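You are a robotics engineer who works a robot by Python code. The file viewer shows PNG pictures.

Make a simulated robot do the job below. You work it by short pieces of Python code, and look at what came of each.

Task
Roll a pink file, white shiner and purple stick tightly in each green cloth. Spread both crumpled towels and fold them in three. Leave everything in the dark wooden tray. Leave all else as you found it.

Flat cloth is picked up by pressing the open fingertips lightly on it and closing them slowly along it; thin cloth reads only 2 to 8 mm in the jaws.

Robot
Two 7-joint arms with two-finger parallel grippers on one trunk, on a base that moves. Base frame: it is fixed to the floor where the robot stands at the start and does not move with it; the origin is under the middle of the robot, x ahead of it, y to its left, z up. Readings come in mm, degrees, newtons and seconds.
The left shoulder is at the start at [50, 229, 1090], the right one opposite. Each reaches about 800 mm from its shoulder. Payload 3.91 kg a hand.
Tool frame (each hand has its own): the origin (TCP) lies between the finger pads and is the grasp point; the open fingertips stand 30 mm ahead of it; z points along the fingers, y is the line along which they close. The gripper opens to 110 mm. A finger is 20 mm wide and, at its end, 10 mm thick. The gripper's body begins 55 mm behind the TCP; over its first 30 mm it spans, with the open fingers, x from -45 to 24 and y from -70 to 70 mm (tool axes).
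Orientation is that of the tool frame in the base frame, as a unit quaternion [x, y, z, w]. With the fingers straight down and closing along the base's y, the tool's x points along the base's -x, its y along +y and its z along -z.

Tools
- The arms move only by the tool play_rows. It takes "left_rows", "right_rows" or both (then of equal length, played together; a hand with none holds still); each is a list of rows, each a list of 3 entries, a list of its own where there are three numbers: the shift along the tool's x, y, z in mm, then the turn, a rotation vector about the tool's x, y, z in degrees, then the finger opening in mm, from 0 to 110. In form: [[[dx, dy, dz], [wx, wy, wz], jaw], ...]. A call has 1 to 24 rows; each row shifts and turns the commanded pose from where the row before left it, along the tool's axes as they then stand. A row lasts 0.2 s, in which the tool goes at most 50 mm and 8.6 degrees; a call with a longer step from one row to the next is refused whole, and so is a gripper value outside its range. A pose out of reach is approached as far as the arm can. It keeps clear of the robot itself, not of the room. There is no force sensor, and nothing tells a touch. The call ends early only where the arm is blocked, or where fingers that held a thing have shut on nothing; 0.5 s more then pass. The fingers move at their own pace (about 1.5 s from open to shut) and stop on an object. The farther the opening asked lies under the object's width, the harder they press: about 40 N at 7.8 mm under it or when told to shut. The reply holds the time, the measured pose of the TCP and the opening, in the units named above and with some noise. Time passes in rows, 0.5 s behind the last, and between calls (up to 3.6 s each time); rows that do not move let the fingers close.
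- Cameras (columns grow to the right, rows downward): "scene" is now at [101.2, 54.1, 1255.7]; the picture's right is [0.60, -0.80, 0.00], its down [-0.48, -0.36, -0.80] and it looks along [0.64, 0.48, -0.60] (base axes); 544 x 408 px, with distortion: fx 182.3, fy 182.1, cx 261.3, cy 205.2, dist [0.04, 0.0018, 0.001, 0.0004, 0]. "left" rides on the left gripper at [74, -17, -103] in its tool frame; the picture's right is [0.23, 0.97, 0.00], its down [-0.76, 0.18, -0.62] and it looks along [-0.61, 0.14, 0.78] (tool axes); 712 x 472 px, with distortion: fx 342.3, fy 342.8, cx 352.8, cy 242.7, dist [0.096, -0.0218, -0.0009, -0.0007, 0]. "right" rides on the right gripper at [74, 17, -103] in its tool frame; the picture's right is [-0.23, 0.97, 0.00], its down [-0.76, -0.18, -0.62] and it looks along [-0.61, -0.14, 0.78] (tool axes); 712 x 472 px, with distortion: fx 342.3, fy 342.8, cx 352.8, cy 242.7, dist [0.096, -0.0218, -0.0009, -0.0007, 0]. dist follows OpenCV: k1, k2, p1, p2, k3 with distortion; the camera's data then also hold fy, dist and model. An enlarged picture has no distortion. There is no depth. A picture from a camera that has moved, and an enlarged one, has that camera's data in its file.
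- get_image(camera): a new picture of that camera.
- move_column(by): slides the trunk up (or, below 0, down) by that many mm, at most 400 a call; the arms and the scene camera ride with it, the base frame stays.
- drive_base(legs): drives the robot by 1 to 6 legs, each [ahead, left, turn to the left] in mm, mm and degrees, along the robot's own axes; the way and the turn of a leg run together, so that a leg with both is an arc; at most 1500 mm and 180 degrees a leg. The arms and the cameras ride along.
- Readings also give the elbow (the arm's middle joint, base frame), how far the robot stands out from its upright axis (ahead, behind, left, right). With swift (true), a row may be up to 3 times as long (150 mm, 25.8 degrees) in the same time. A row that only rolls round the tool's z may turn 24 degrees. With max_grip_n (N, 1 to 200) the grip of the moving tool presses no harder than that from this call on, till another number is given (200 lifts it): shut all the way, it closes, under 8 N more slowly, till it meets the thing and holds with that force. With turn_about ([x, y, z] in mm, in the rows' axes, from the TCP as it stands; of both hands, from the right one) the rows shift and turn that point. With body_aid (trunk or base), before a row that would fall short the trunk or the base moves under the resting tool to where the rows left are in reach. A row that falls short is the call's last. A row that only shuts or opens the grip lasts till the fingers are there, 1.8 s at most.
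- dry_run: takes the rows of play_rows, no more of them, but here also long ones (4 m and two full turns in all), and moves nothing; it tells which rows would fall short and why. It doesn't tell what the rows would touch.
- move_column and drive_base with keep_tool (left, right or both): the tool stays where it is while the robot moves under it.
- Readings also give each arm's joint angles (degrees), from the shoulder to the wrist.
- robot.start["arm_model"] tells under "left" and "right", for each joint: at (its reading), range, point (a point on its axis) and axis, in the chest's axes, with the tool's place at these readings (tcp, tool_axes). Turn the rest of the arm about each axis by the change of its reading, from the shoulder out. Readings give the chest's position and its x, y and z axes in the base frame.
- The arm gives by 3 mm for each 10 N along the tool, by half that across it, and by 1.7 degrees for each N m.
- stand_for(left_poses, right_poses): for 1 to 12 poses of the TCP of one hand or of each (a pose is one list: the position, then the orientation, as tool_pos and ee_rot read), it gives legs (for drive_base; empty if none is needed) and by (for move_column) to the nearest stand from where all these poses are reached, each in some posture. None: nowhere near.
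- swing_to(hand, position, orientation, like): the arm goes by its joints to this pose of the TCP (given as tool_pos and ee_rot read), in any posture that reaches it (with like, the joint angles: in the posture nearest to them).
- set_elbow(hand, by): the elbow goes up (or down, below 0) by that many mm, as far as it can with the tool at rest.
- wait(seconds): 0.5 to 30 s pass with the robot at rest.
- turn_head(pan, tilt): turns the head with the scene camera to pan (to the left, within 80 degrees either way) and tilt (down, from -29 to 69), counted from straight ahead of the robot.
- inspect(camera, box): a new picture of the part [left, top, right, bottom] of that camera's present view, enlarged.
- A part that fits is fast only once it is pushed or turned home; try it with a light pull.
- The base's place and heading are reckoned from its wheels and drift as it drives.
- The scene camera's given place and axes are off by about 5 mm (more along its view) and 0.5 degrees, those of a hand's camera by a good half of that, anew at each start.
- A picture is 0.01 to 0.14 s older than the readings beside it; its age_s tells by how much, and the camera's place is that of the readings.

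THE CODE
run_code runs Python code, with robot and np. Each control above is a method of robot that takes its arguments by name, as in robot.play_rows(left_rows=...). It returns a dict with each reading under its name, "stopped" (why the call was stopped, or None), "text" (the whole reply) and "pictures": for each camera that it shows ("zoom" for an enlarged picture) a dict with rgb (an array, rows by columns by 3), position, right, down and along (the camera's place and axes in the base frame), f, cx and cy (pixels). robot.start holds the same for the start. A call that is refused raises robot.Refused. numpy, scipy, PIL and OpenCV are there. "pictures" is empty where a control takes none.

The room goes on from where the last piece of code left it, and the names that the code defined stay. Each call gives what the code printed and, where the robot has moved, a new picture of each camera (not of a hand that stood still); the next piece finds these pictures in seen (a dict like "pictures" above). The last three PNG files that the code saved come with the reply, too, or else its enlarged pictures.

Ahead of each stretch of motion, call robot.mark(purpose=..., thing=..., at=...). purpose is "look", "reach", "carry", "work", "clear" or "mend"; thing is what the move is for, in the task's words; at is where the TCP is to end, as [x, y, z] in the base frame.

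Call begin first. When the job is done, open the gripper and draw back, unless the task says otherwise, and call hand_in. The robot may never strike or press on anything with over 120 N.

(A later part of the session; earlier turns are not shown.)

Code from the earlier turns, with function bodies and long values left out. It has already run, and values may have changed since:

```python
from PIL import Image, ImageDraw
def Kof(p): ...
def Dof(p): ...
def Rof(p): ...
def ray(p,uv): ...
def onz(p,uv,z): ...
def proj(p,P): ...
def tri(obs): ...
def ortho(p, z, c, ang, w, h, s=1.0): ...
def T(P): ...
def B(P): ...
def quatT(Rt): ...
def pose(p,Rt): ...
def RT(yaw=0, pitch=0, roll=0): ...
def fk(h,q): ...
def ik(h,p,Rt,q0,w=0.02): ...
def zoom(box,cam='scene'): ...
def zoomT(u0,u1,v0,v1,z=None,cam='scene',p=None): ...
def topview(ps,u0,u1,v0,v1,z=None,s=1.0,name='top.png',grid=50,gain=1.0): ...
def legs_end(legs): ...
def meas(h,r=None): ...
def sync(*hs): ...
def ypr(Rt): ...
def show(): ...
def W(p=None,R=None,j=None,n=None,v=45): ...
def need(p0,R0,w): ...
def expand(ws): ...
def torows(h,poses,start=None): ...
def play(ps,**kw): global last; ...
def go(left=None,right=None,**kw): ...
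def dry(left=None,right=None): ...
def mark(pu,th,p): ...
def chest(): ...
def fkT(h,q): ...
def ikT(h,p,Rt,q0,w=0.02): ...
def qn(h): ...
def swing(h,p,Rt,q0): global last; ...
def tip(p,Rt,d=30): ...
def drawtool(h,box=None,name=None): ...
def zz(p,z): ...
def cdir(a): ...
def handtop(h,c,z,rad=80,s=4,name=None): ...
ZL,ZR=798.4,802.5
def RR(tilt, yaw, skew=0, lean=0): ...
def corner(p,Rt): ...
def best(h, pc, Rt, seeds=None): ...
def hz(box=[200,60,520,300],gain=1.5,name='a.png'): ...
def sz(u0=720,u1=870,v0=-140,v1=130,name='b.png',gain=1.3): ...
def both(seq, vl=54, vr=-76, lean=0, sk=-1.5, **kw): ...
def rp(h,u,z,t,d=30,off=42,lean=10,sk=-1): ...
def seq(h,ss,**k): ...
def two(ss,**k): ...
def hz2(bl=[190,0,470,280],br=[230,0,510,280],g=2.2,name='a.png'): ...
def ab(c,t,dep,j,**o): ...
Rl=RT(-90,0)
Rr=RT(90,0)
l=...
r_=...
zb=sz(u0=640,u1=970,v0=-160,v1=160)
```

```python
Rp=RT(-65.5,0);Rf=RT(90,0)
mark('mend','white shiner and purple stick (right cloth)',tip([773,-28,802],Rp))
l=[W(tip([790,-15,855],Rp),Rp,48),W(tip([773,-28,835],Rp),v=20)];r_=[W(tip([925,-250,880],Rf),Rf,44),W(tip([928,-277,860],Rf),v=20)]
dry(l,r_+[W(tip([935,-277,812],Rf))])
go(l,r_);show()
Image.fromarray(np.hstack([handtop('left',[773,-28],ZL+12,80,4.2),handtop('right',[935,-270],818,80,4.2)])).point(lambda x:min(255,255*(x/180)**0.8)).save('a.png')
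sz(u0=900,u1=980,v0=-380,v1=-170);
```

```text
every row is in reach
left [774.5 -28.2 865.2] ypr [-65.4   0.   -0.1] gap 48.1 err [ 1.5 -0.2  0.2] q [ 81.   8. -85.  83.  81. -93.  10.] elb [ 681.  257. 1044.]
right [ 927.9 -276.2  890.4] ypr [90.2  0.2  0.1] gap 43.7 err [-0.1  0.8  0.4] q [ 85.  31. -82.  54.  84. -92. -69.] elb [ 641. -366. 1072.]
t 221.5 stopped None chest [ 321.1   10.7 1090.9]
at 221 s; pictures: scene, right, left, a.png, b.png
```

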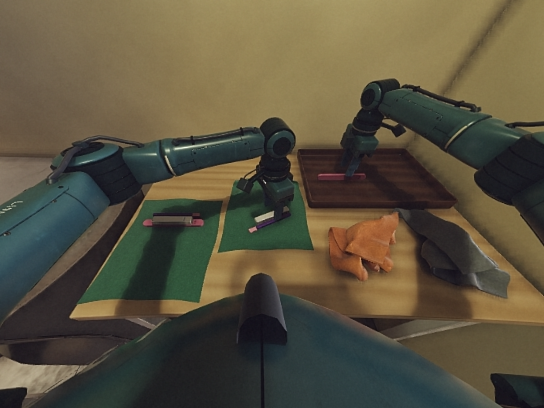

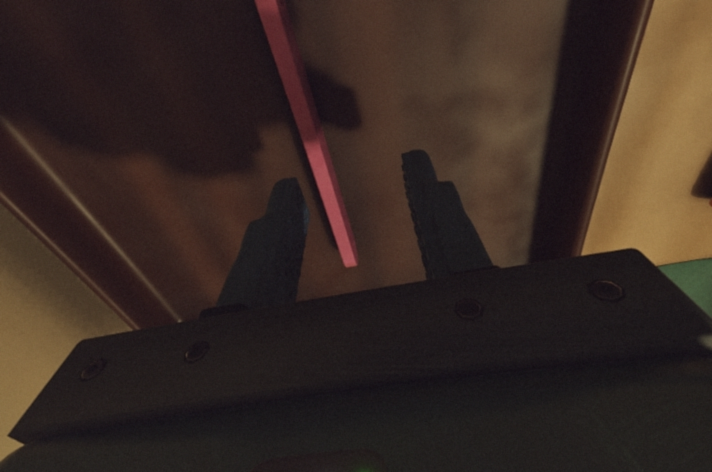

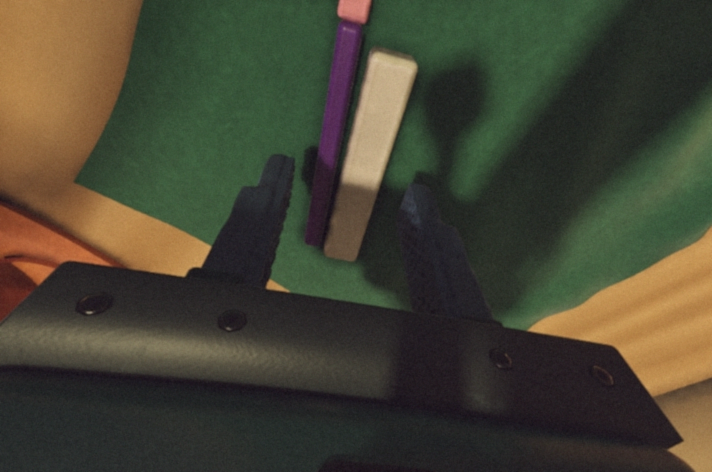

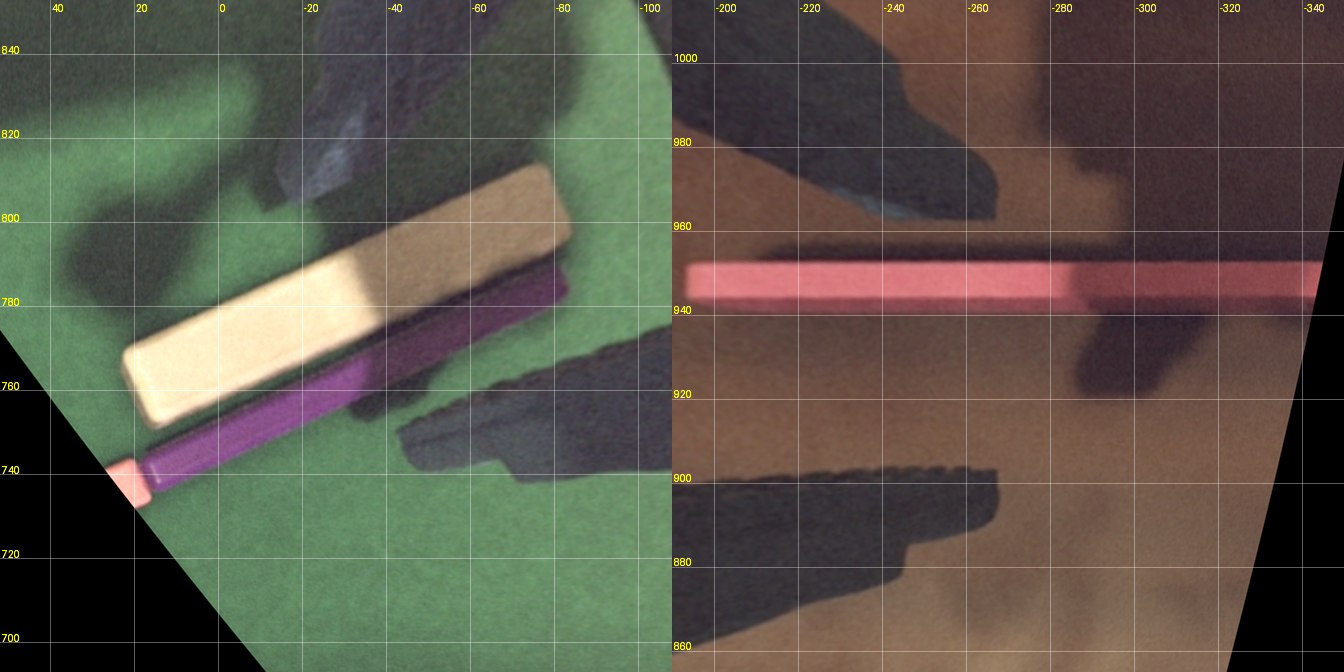

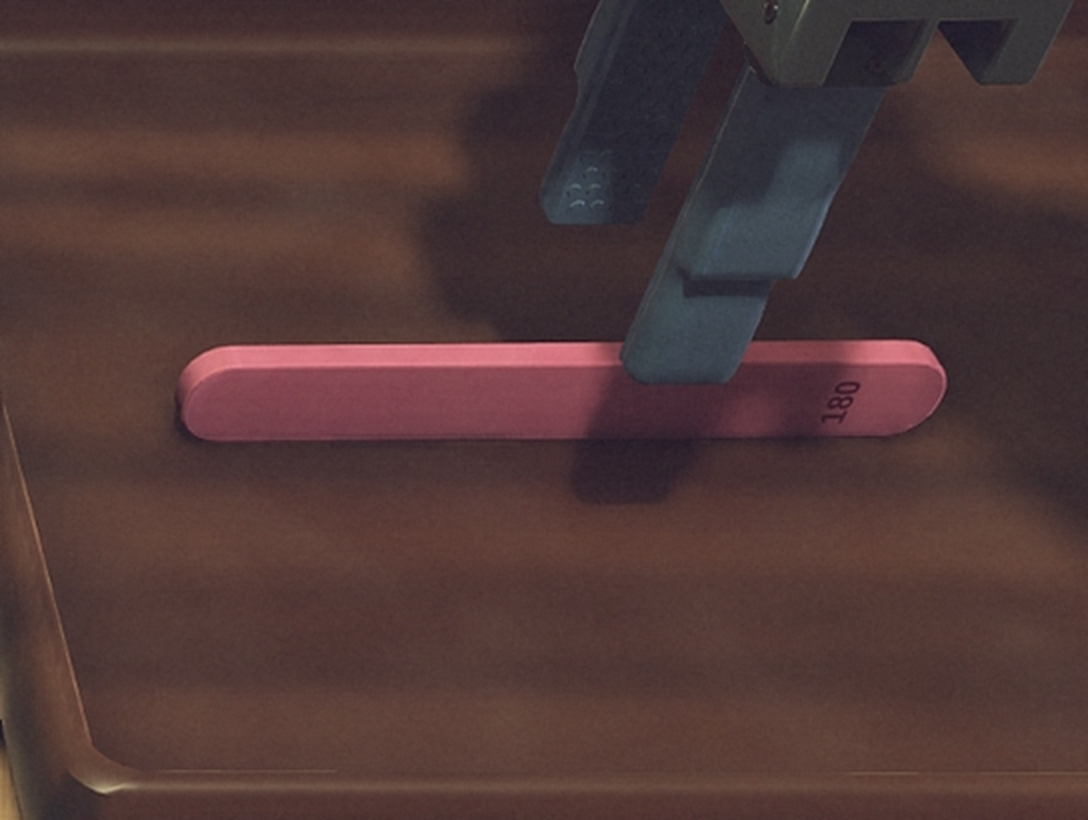

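```python
go([W(tip([776,-32,815],Rp),v=15),W(tip([776,-32,801.5],Rp),v=8)],[W(tip([937,-279,845],Rf),v=20),W(tip([937,-279,826],Rf),v=12),W(tip([915,-279,826],Rf),v=8),W(tip([929,-279,826],Rf),v=15)])
go([W(j=0)],max_grip_n=12);show()
handtop('right',[935,-270],815,80,4.2,'a.png');sz(u0=900,u1=980,v0=-380,v1=-170);
```

```text
left [777.  -32.1 832.4] ypr [-65.4   0.1  -0.2] gap 29.4 err [ 1.  -0.1  0.9] q [ 78.   7. -87.  81.  78. -90.   9.] elb [ 678.  252. 1027.]
right [ 928.7 -278.9  857. ] ypr [90.2  0.2 -0. ] gap 43.7 err [-0.3  0.1  1. ] q [ 83.  31. -84.  52.  84. -88. -70.] elb [ 641. -365. 1058.]
t 228.7 stopped None chest [ 321.    10.5 1089.8]
at 229 s; pictures: scene, right, left, a.png, b.png
```

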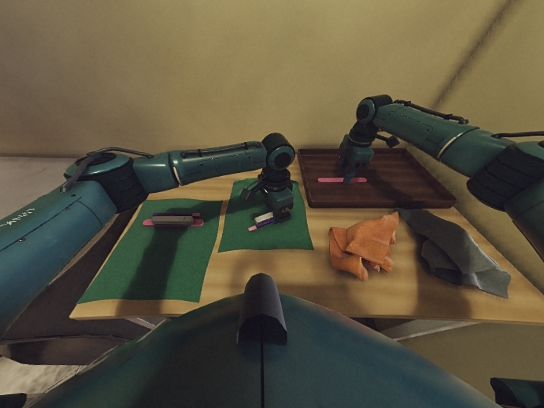

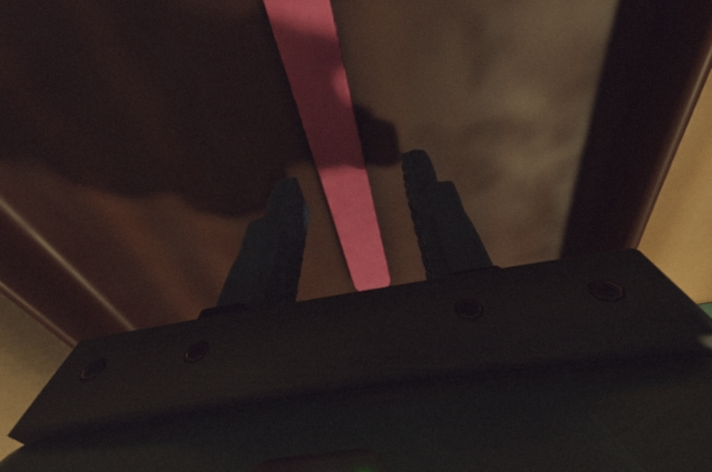

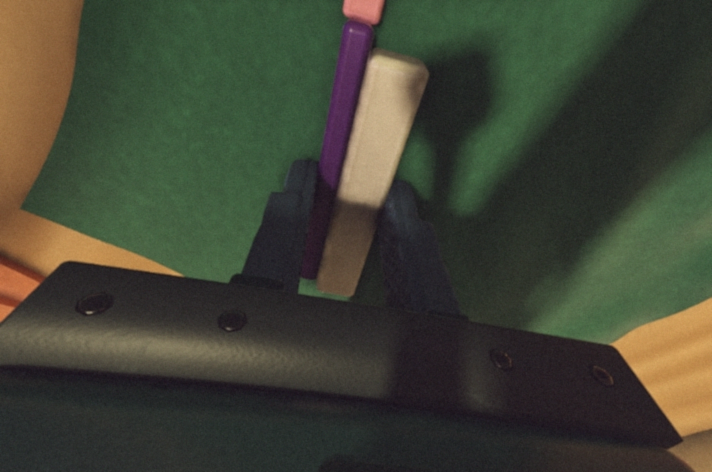

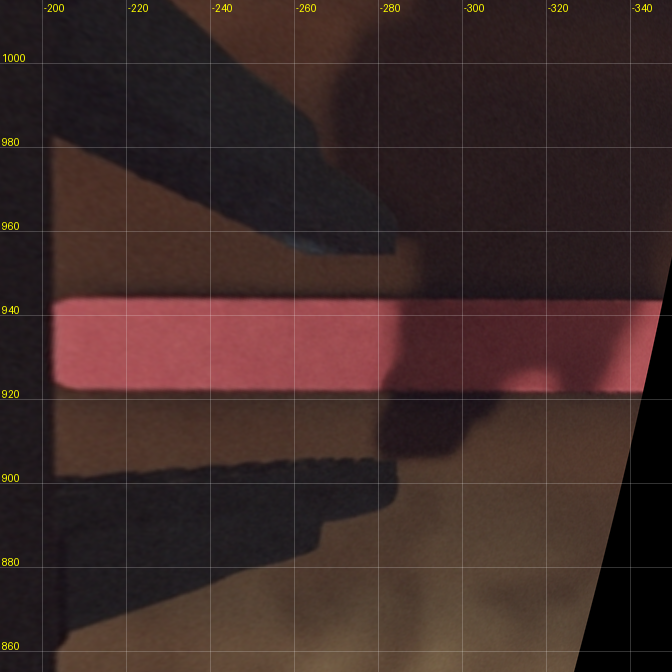

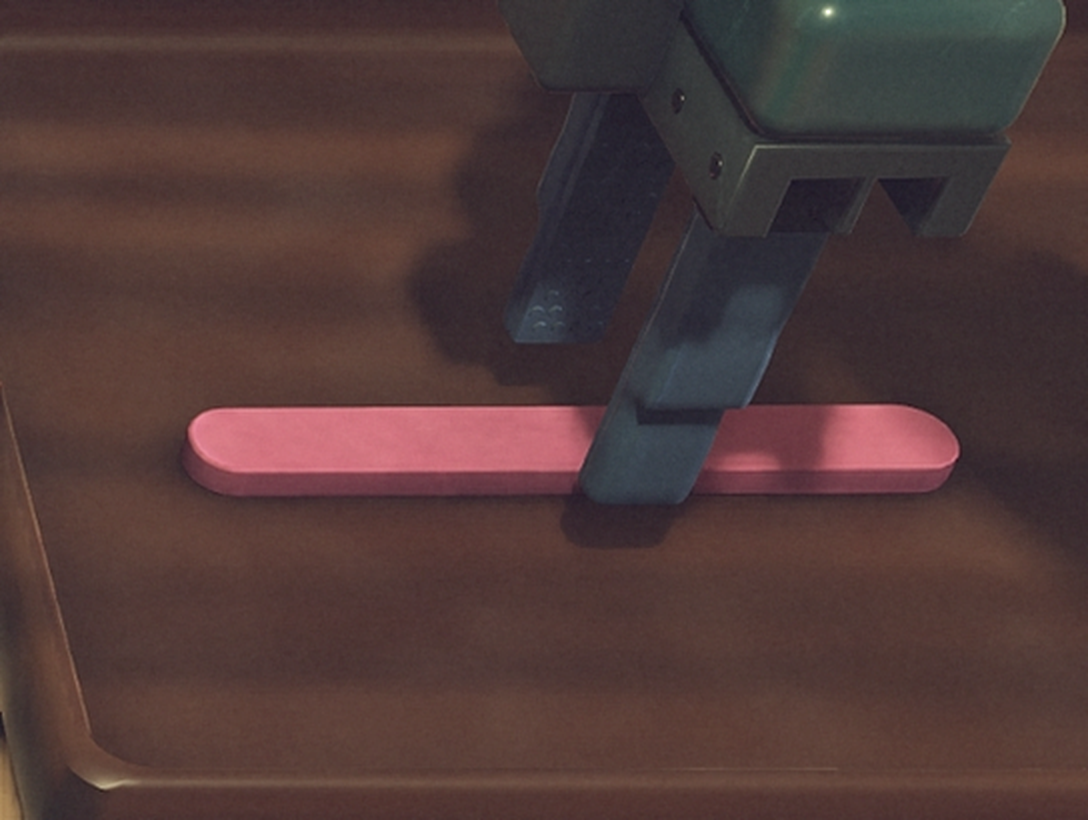

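```python
import inspect as _i
show()
p=robot.get_image(camera='scene')['pictures']['scene']
from PIL import Image
Image.fromarray(p['rgb']).resize((1088,816)).save('s.png')
pl=robot.get_image(camera='left')['pictures']['left']; pr=robot.get_image(camera='right')['pictures']['right']
Image.fromarray(np.hstack([pl['rgb'],pr['rgb']])).save('a.png')
```

```text
left [777.  -32.1 832.4] ypr [-65.4   0.1  -0.2] gap 29.4 err [ 1.  -0.1  0.9] q [ 78.   7. -87.  81.  78. -90.   9.] elb [ 678.  252. 1027.]
right [ 928.7 -278.9  857. ] ypr [90.2  0.2 -0. ] gap 43.7 err [-0.3  0.1  1. ] q [ 83.  31. -84.  52.  84. -88. -70.] elb [ 641. -365. 1058.]
t 228.7 stopped None chest [ 321.    10.5 1089.8]
at 232 s; pictures: s.png, a.png
```

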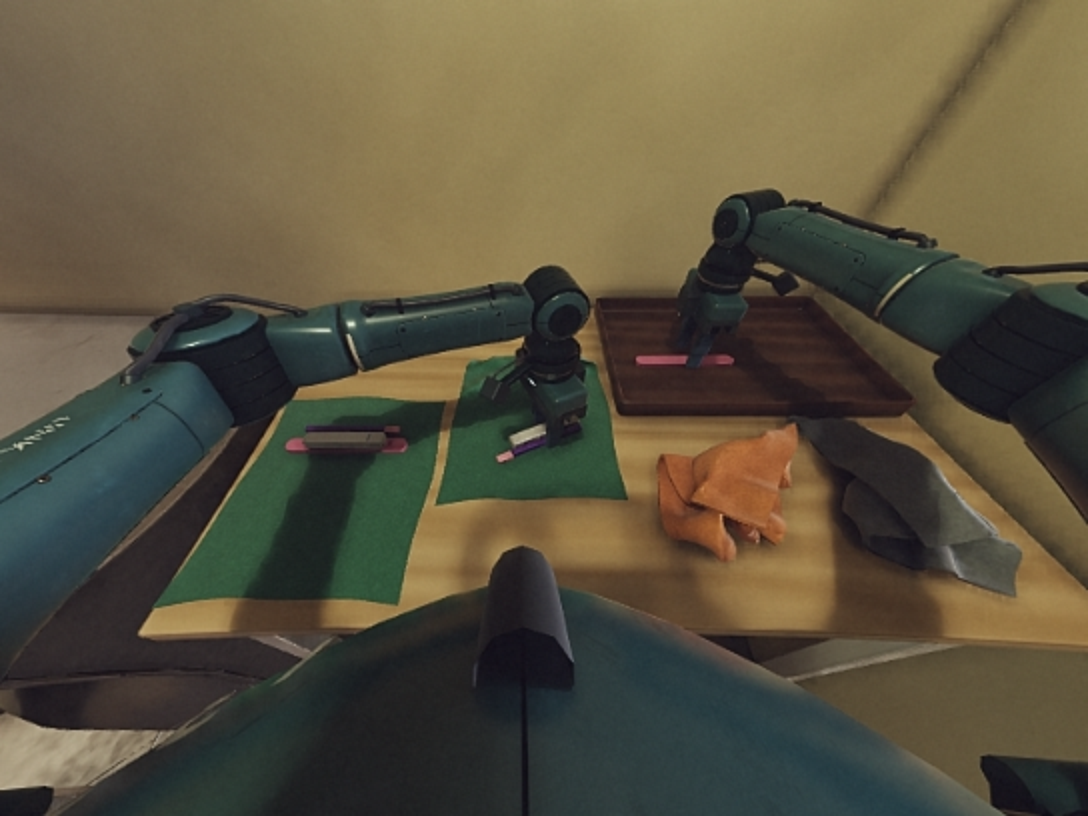

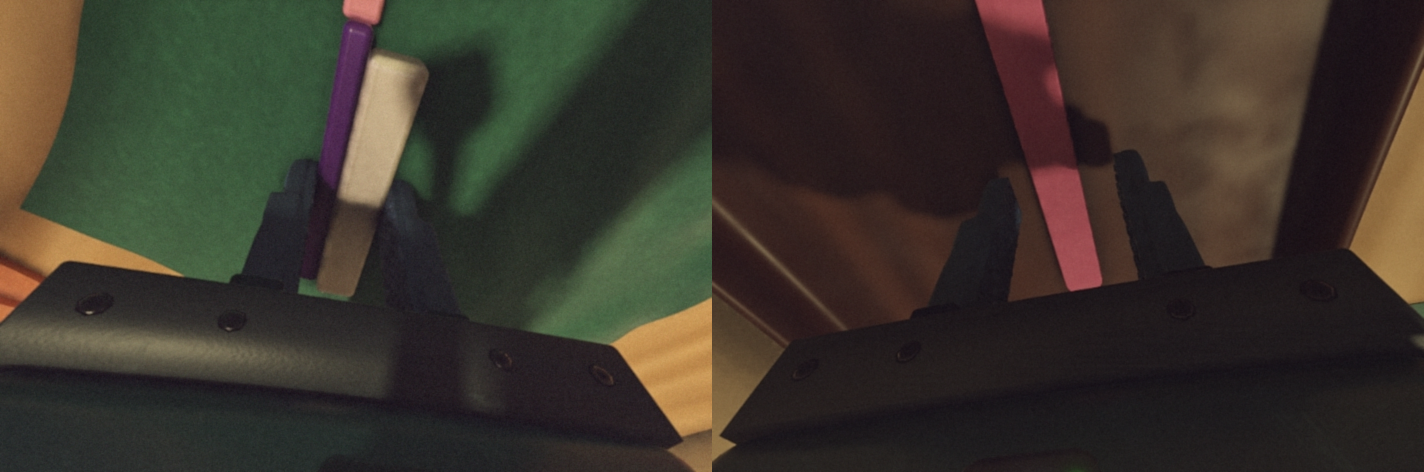

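```python
a=handtop('left',(776,-20),813,rad=100,s=4)
b=handtop('right',(930,-279),815,rad=100,s=4)
Image.fromarray(np.hstack([a,b])).save('a.png')
```

```text
at 234 s; pictures: a.png
```

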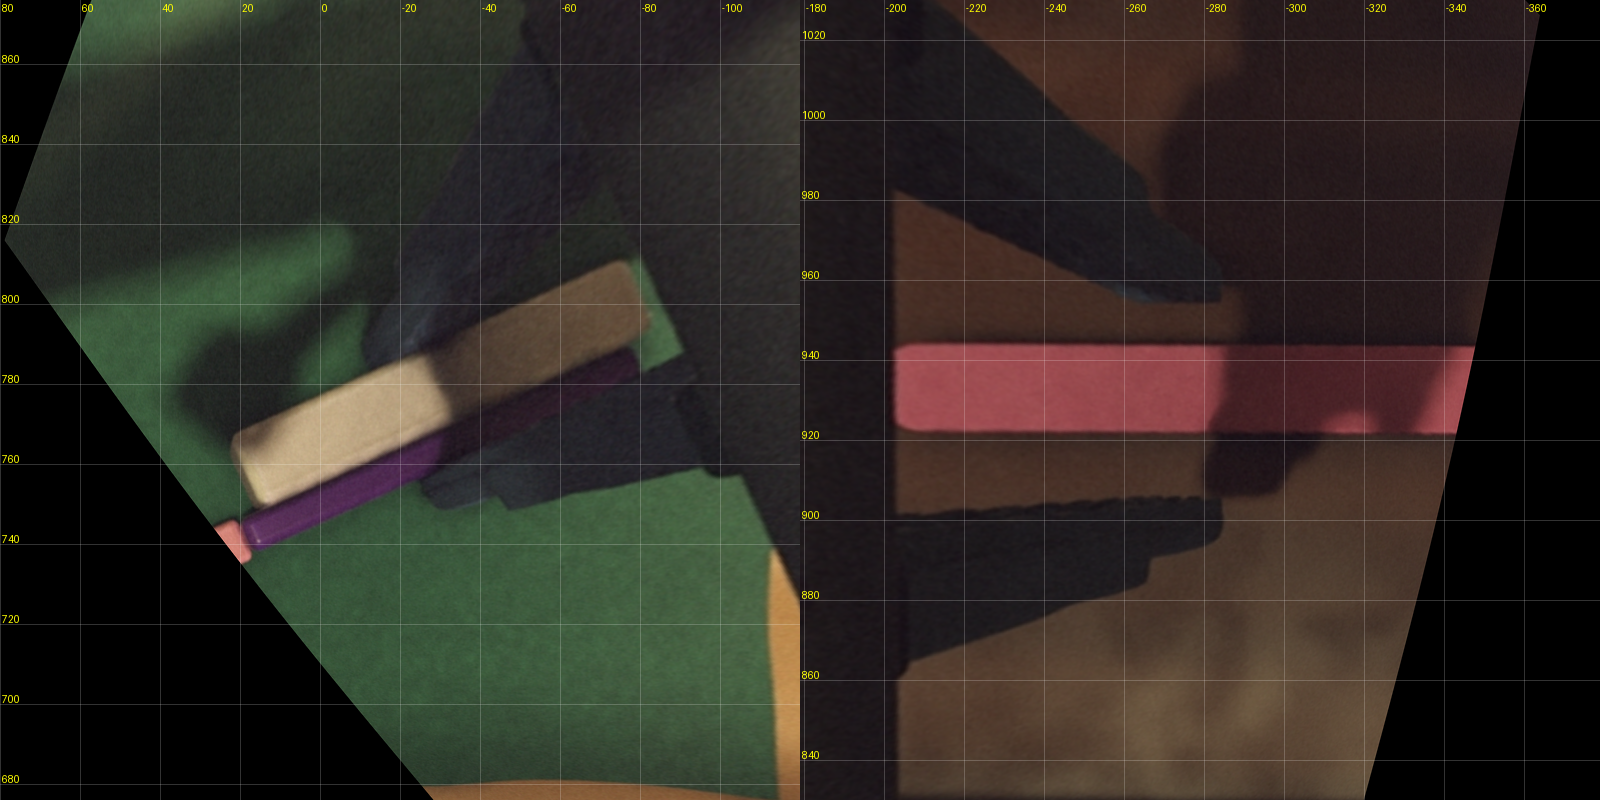

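```python
Rl=RT(-91,0)
mark('carry','shiner and stick',[868,-12,831])
go(left=[W(tip([782,-31,816],Rp),Rp,0,n=1),W(tip([862,-13,816],Rl),Rl,0,n=4),W(tip([868,-12,806],Rl),Rl,0,n=1),W(tip([868,-12,801.5],Rl),Rl,0,n=1)],
   right=[W(tip([933,-279,820],Rf),Rf,40,n=3),W(tip([933,-279,812],Rf),Rf,40,n=4)])
show()
hz2([190,0,470,280],[230,0,510,280],1.6)
sz(780,1000,-380,130)
```

```text
left [868.5 -12.6 832.7] ypr [-90.9   0.2  -0. ] gap 29.4 err [ 0.5 -0.6  1.2] q [ 80.   1. -86.  55.  80. -87. -36.] elb [ 680.  221. 1040.]
right [ 932.7 -278.6  842.6] ypr [90.2  0.2 -0. ] gap 39.5 err [-0.3  0.4  0.6] q [ 82.  30. -84.  50.  84. -87. -71.] elb [ 644. -359. 1052.]
t 236.1 stopped None chest [ 320.9   10.3 1090.9]
at 237 s; pictures: scene, right, left, a.png, b.png
```

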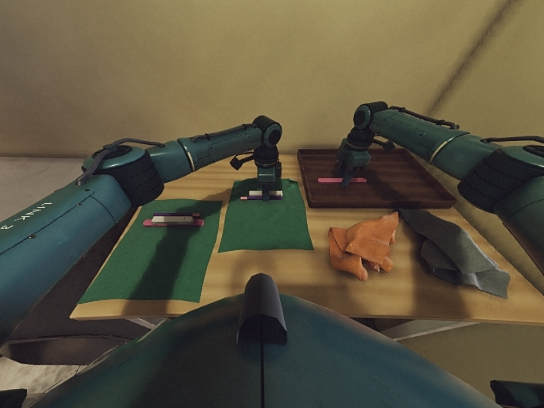

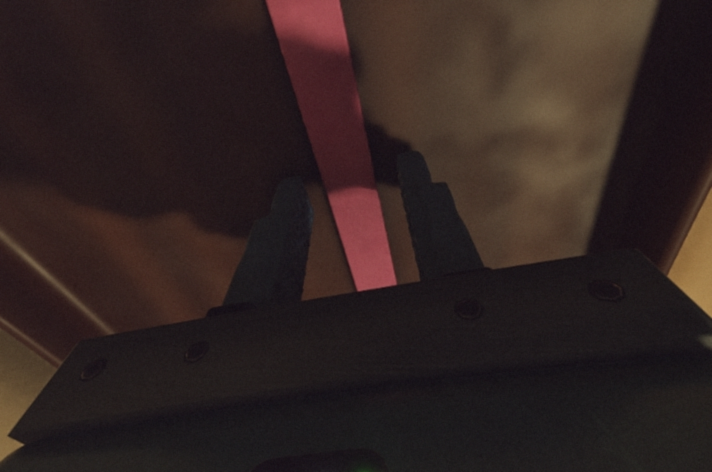

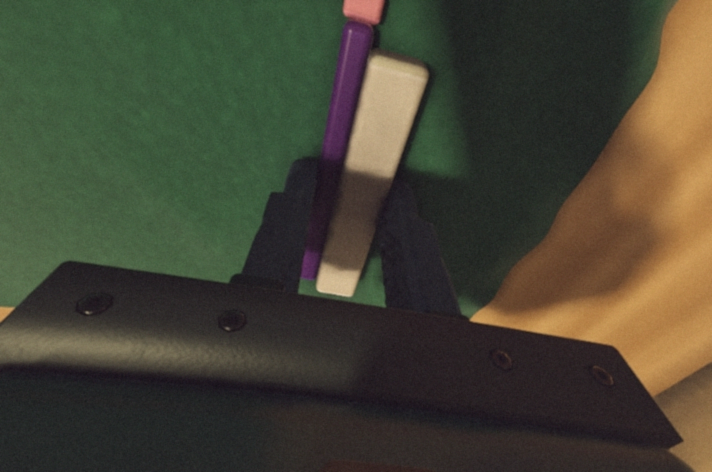

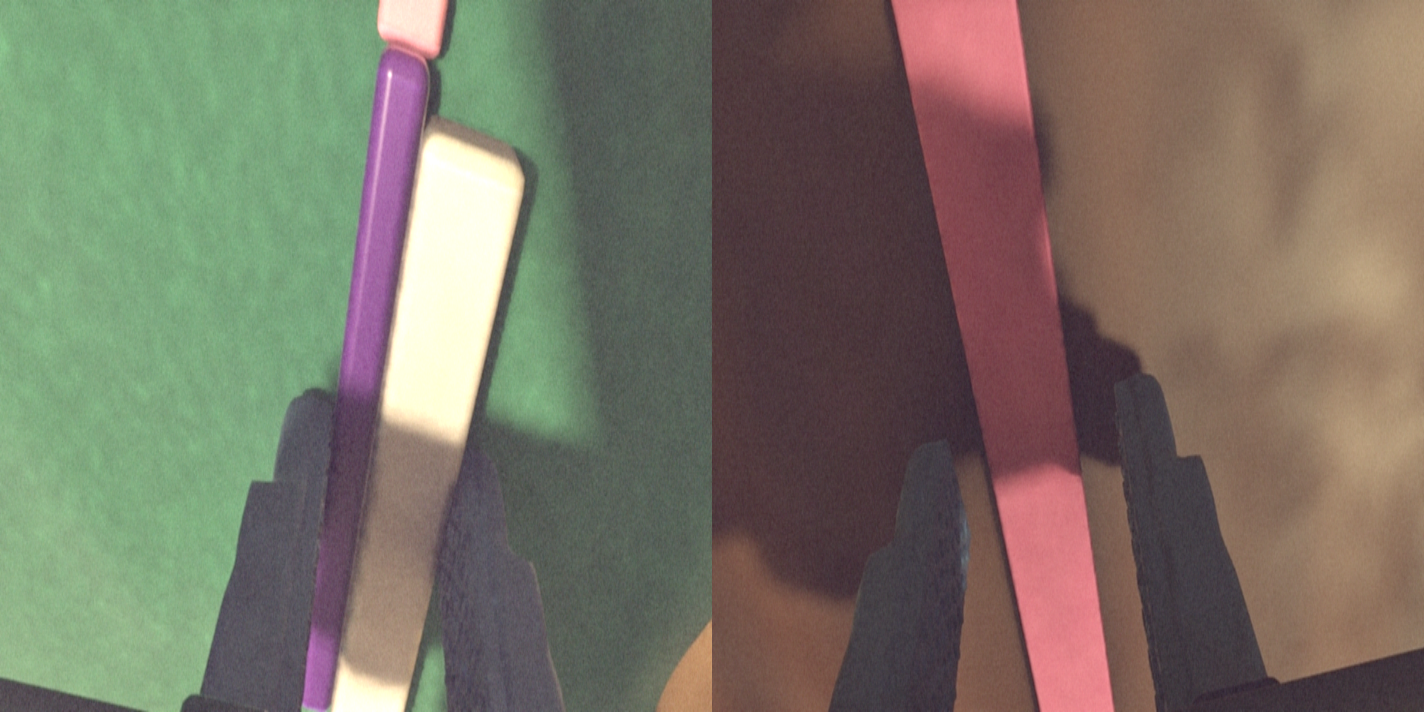

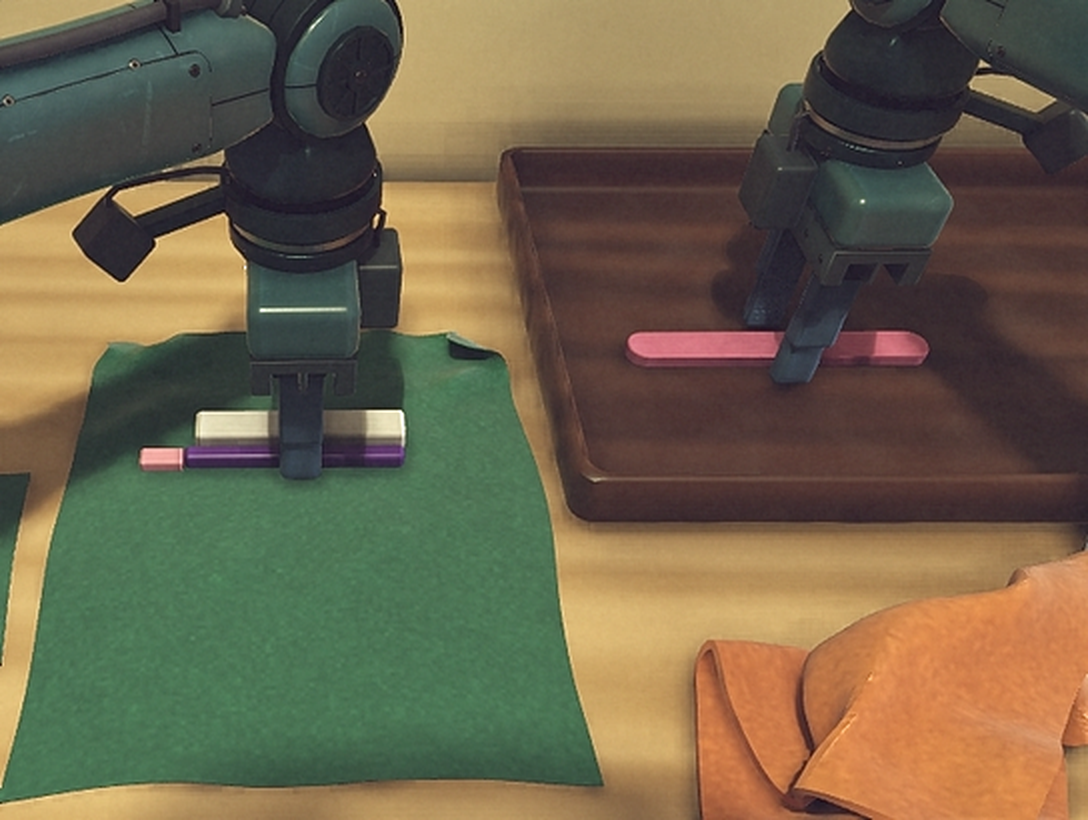

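```python
mark('reach','pink file',[933,-279,839])
go(left=[W(j=40,n=2),W(tip([868,-12,835],Rl),Rl,40,n=1),W(tip([880,60,860],Rl),Rl,40,n=2),W(tip([885,130,865],Rl),Rl,40,n=2)],
   right=[W(tip([933,-279,809.5],Rf),Rf,36,n=2),W(j=10,n=5)],max_grip_n=14)
show()
hz2([190,0,470,280],[230,0,510,280],1.6)
zb=sz(780,1000,-380,130)
topview([zb],780,1000,-150,130,z=815,s=3.5,grid=20)
```

```text
left [885.6 129.9 895.7] ypr [-90.9   0.2  -0.1] gap 40.3 err [ 0.6 -0.1  0.7] q [ 86.  23. -83.  70.  85. -93. -44.] elb [ 668.  337. 1070.]
right [ 932.7 -278.7  840.2] ypr [90.2  0.2 -0. ] gap 21.3 err [-0.3  0.3  0.7] q [ 82.  30. -84.  50.  84. -86. -71.] elb [ 643. -359. 1050.]
t 239.8 stopped None chest [ 321.1   10.3 1089.8]
at 240 s; pictures: scene, right, left, a.png, b.png, top.png
```

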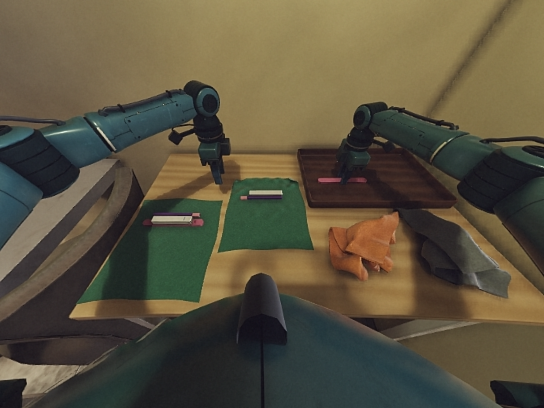

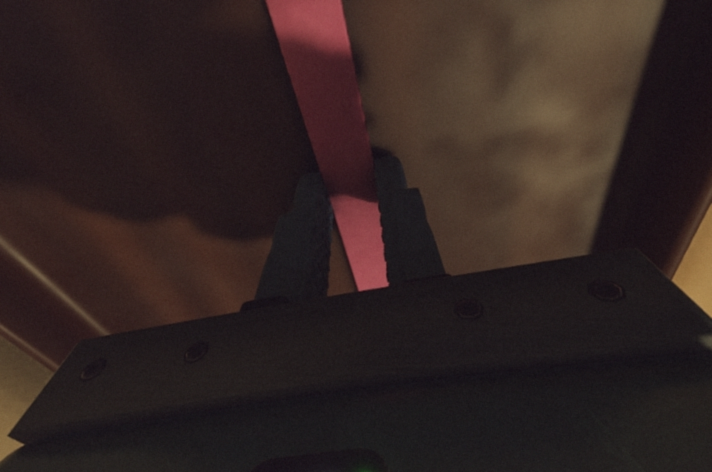

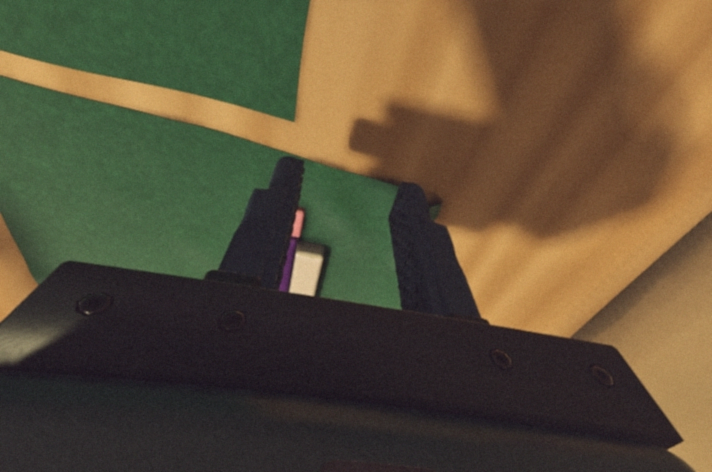

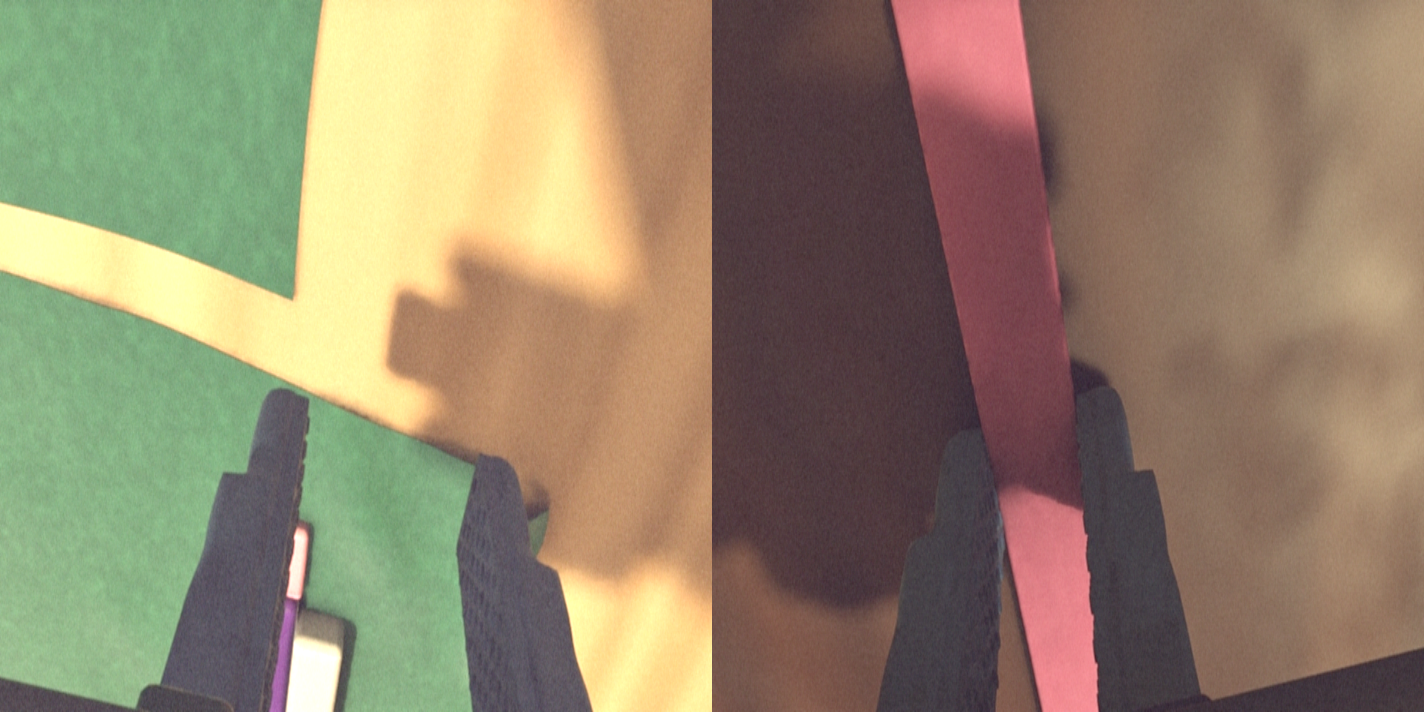

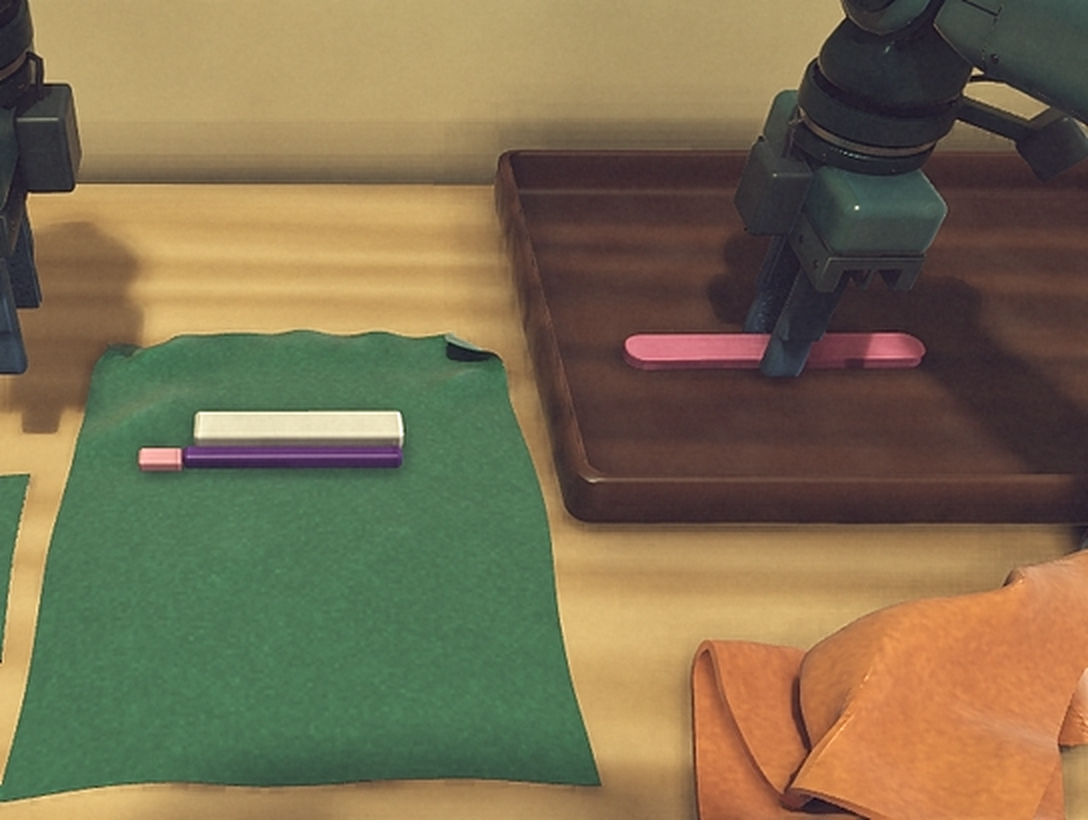

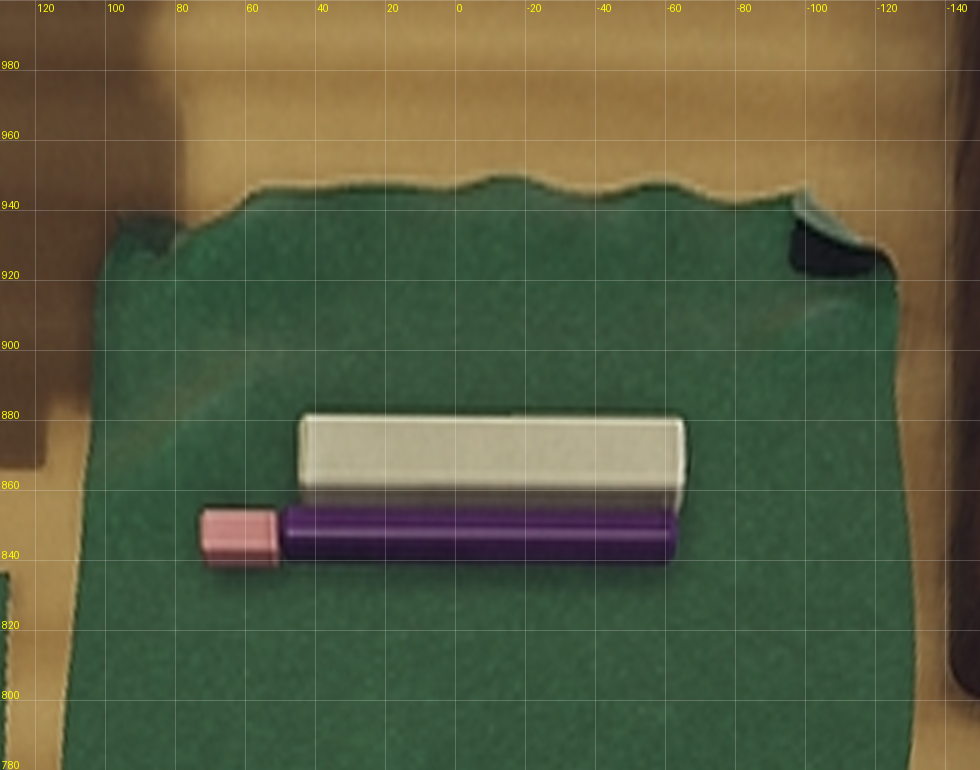

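```python
Rf2=RT(89.2,0)
mark('carry','pink file',[866,-12,851])
go(right=[W(tip([925,-270,858],Rf),Rf,10,n=2),W(tip([875,-60,858],Rf2),Rf2,10,n=5),W(tip([866,-12,842],Rf2),Rf2,10,n=2),W(tip([866,-12,826],Rf2),Rf2,10,n=2)])
show()
handtop('right',(866,-10),820,rad=90,s=5,name='a.png')
zb=sz(780,1000,-150,130)
```

```text
left [886.  129.8 895.3] ypr [-90.8  -0.   -0.2] gap 40.3 err [ 1.  -0.2  0.3] q [ 86.  23. -84.  70.  85. -93. -44.] elb [ 668.  337. 1070.]
right [865.1 -11.4 856.5] ypr [89.1  0.1 -0.1] gap 21.3 err [-0.9  0.6  0.5] q [ 82.   8. -85.  63.  82. -90. -34.] elb [ 676. -245. 1050.]
t 242.3 stopped None chest [ 321.1   10.4 1089.4]
at 242 s; pictures: scene, right, a.png, b.png
```

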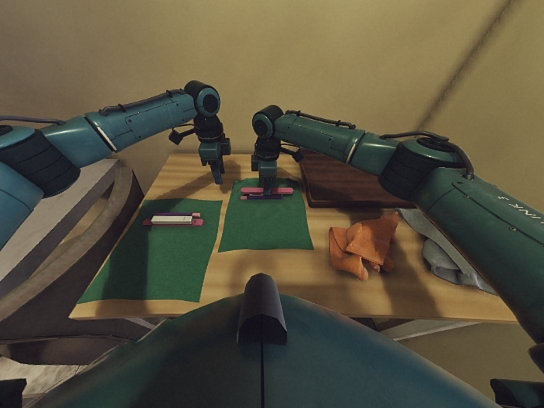

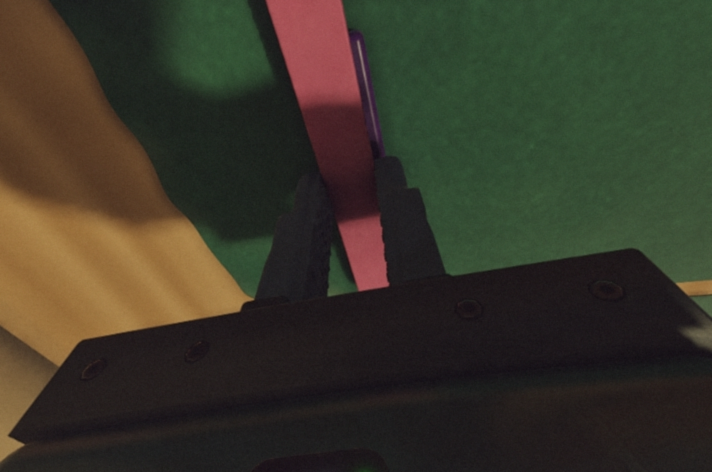

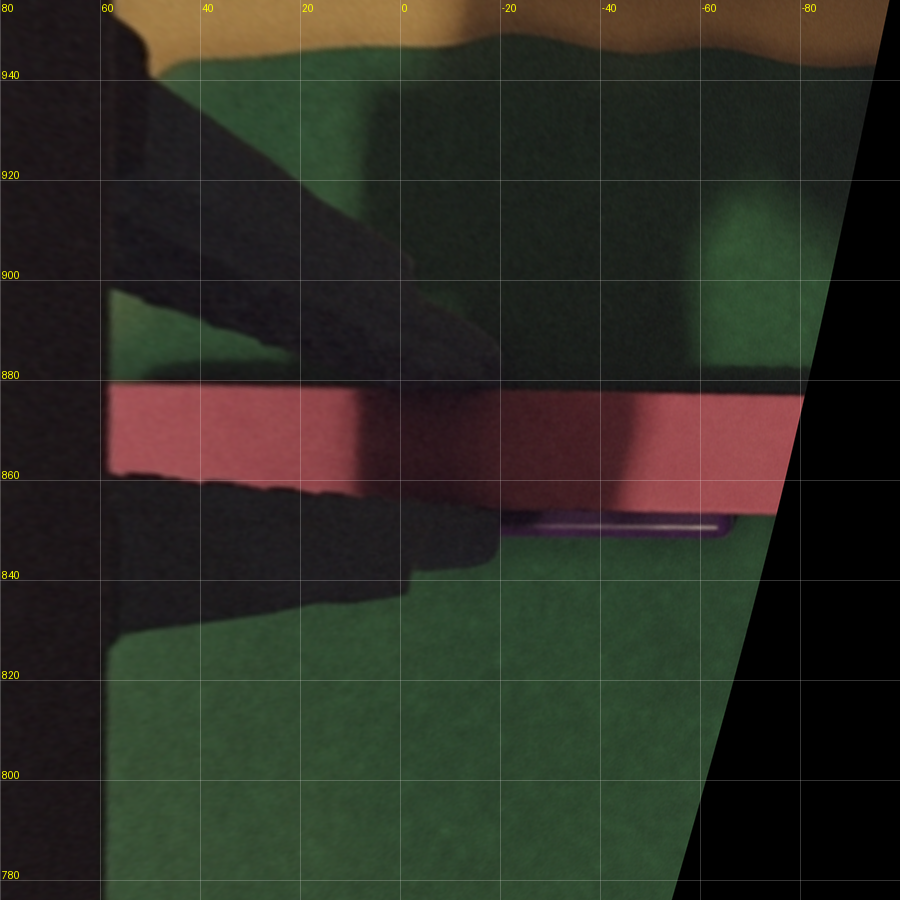

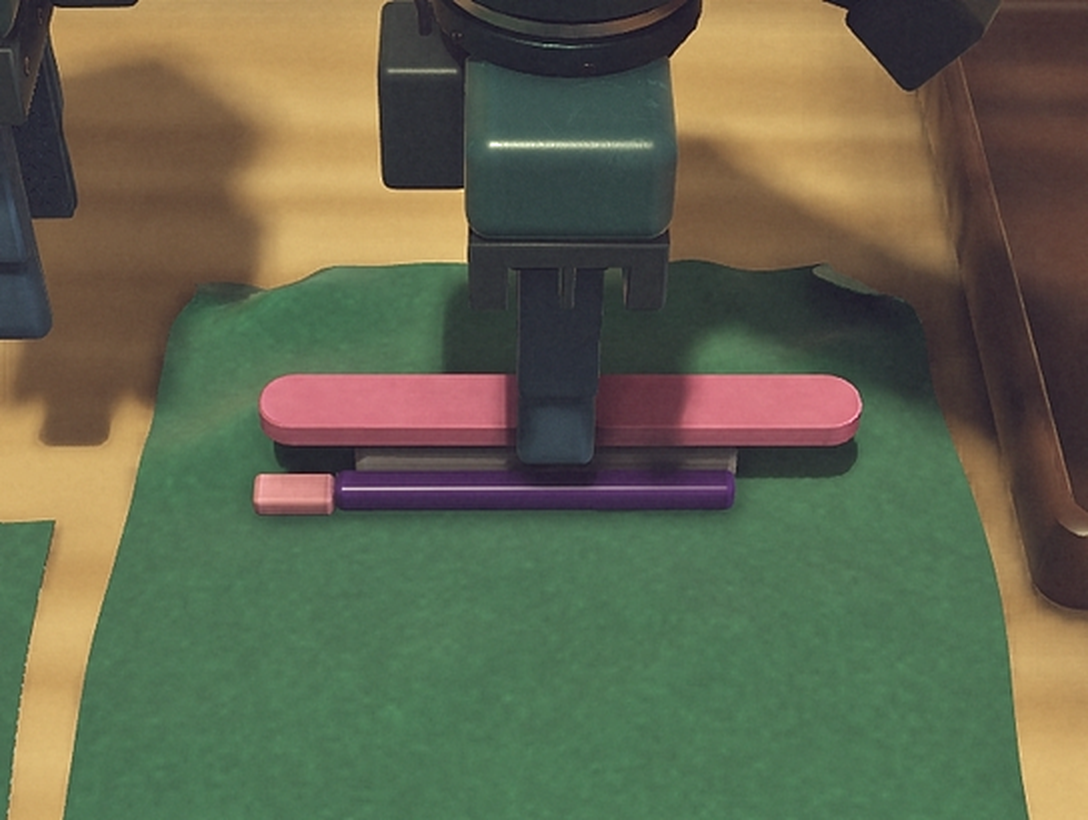

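```python
mark('carry','pink file',[869,-9,850])
go(right=[W(tip([869,-9,822],Rf2),Rf2,10,n=1),W(tip([869,-9,819.8],Rf2),Rf2,10,n=1),W(n=1),W(j=34,n=3)])
mark('clear','pink file',[900,-66,880])
Ra=RR(0,-90,-1);Rb=RR(0,90,-1)
go(right=[W(tip([869,-9,842],Rf2),Rf2,36,n=1),W(tip([900,-68,848],Rb),Rb,40,n=2)],left=[W(n=1),W(tip([905,48,845],Ra),Ra,40,n=2)])
show()
zb=sz(780,1000,-150,130)
for u in (935,950):
    dry([W(tip([u,45,798.3],Ra),Ra)],[W(tip([u-6.5,-68,801.3],Rb),Rb)])
```

```text
left [906.   48.2 875.1] ypr [-90.9  -0.1  -0.1] gap 40.3 err [1.  0.2 0.1] q [ 85.   6. -84.  52.  82. -91. -45.] elb [ 683.  249. 1063.]
right [899.3 -68.  879.3] ypr [89.1  0.1 -0.1] gap 40.3 err [-0.7 -0.   1.3] q [ 85.  12. -85.  58.  84. -91. -44.] elb [ 674. -268. 1065.]
t 244.8 stopped None chest [ 321.    10.6 1089.6]
every row is in reach
every row is in reach
at 245 s; pictures: scene, right, left, b.png
```

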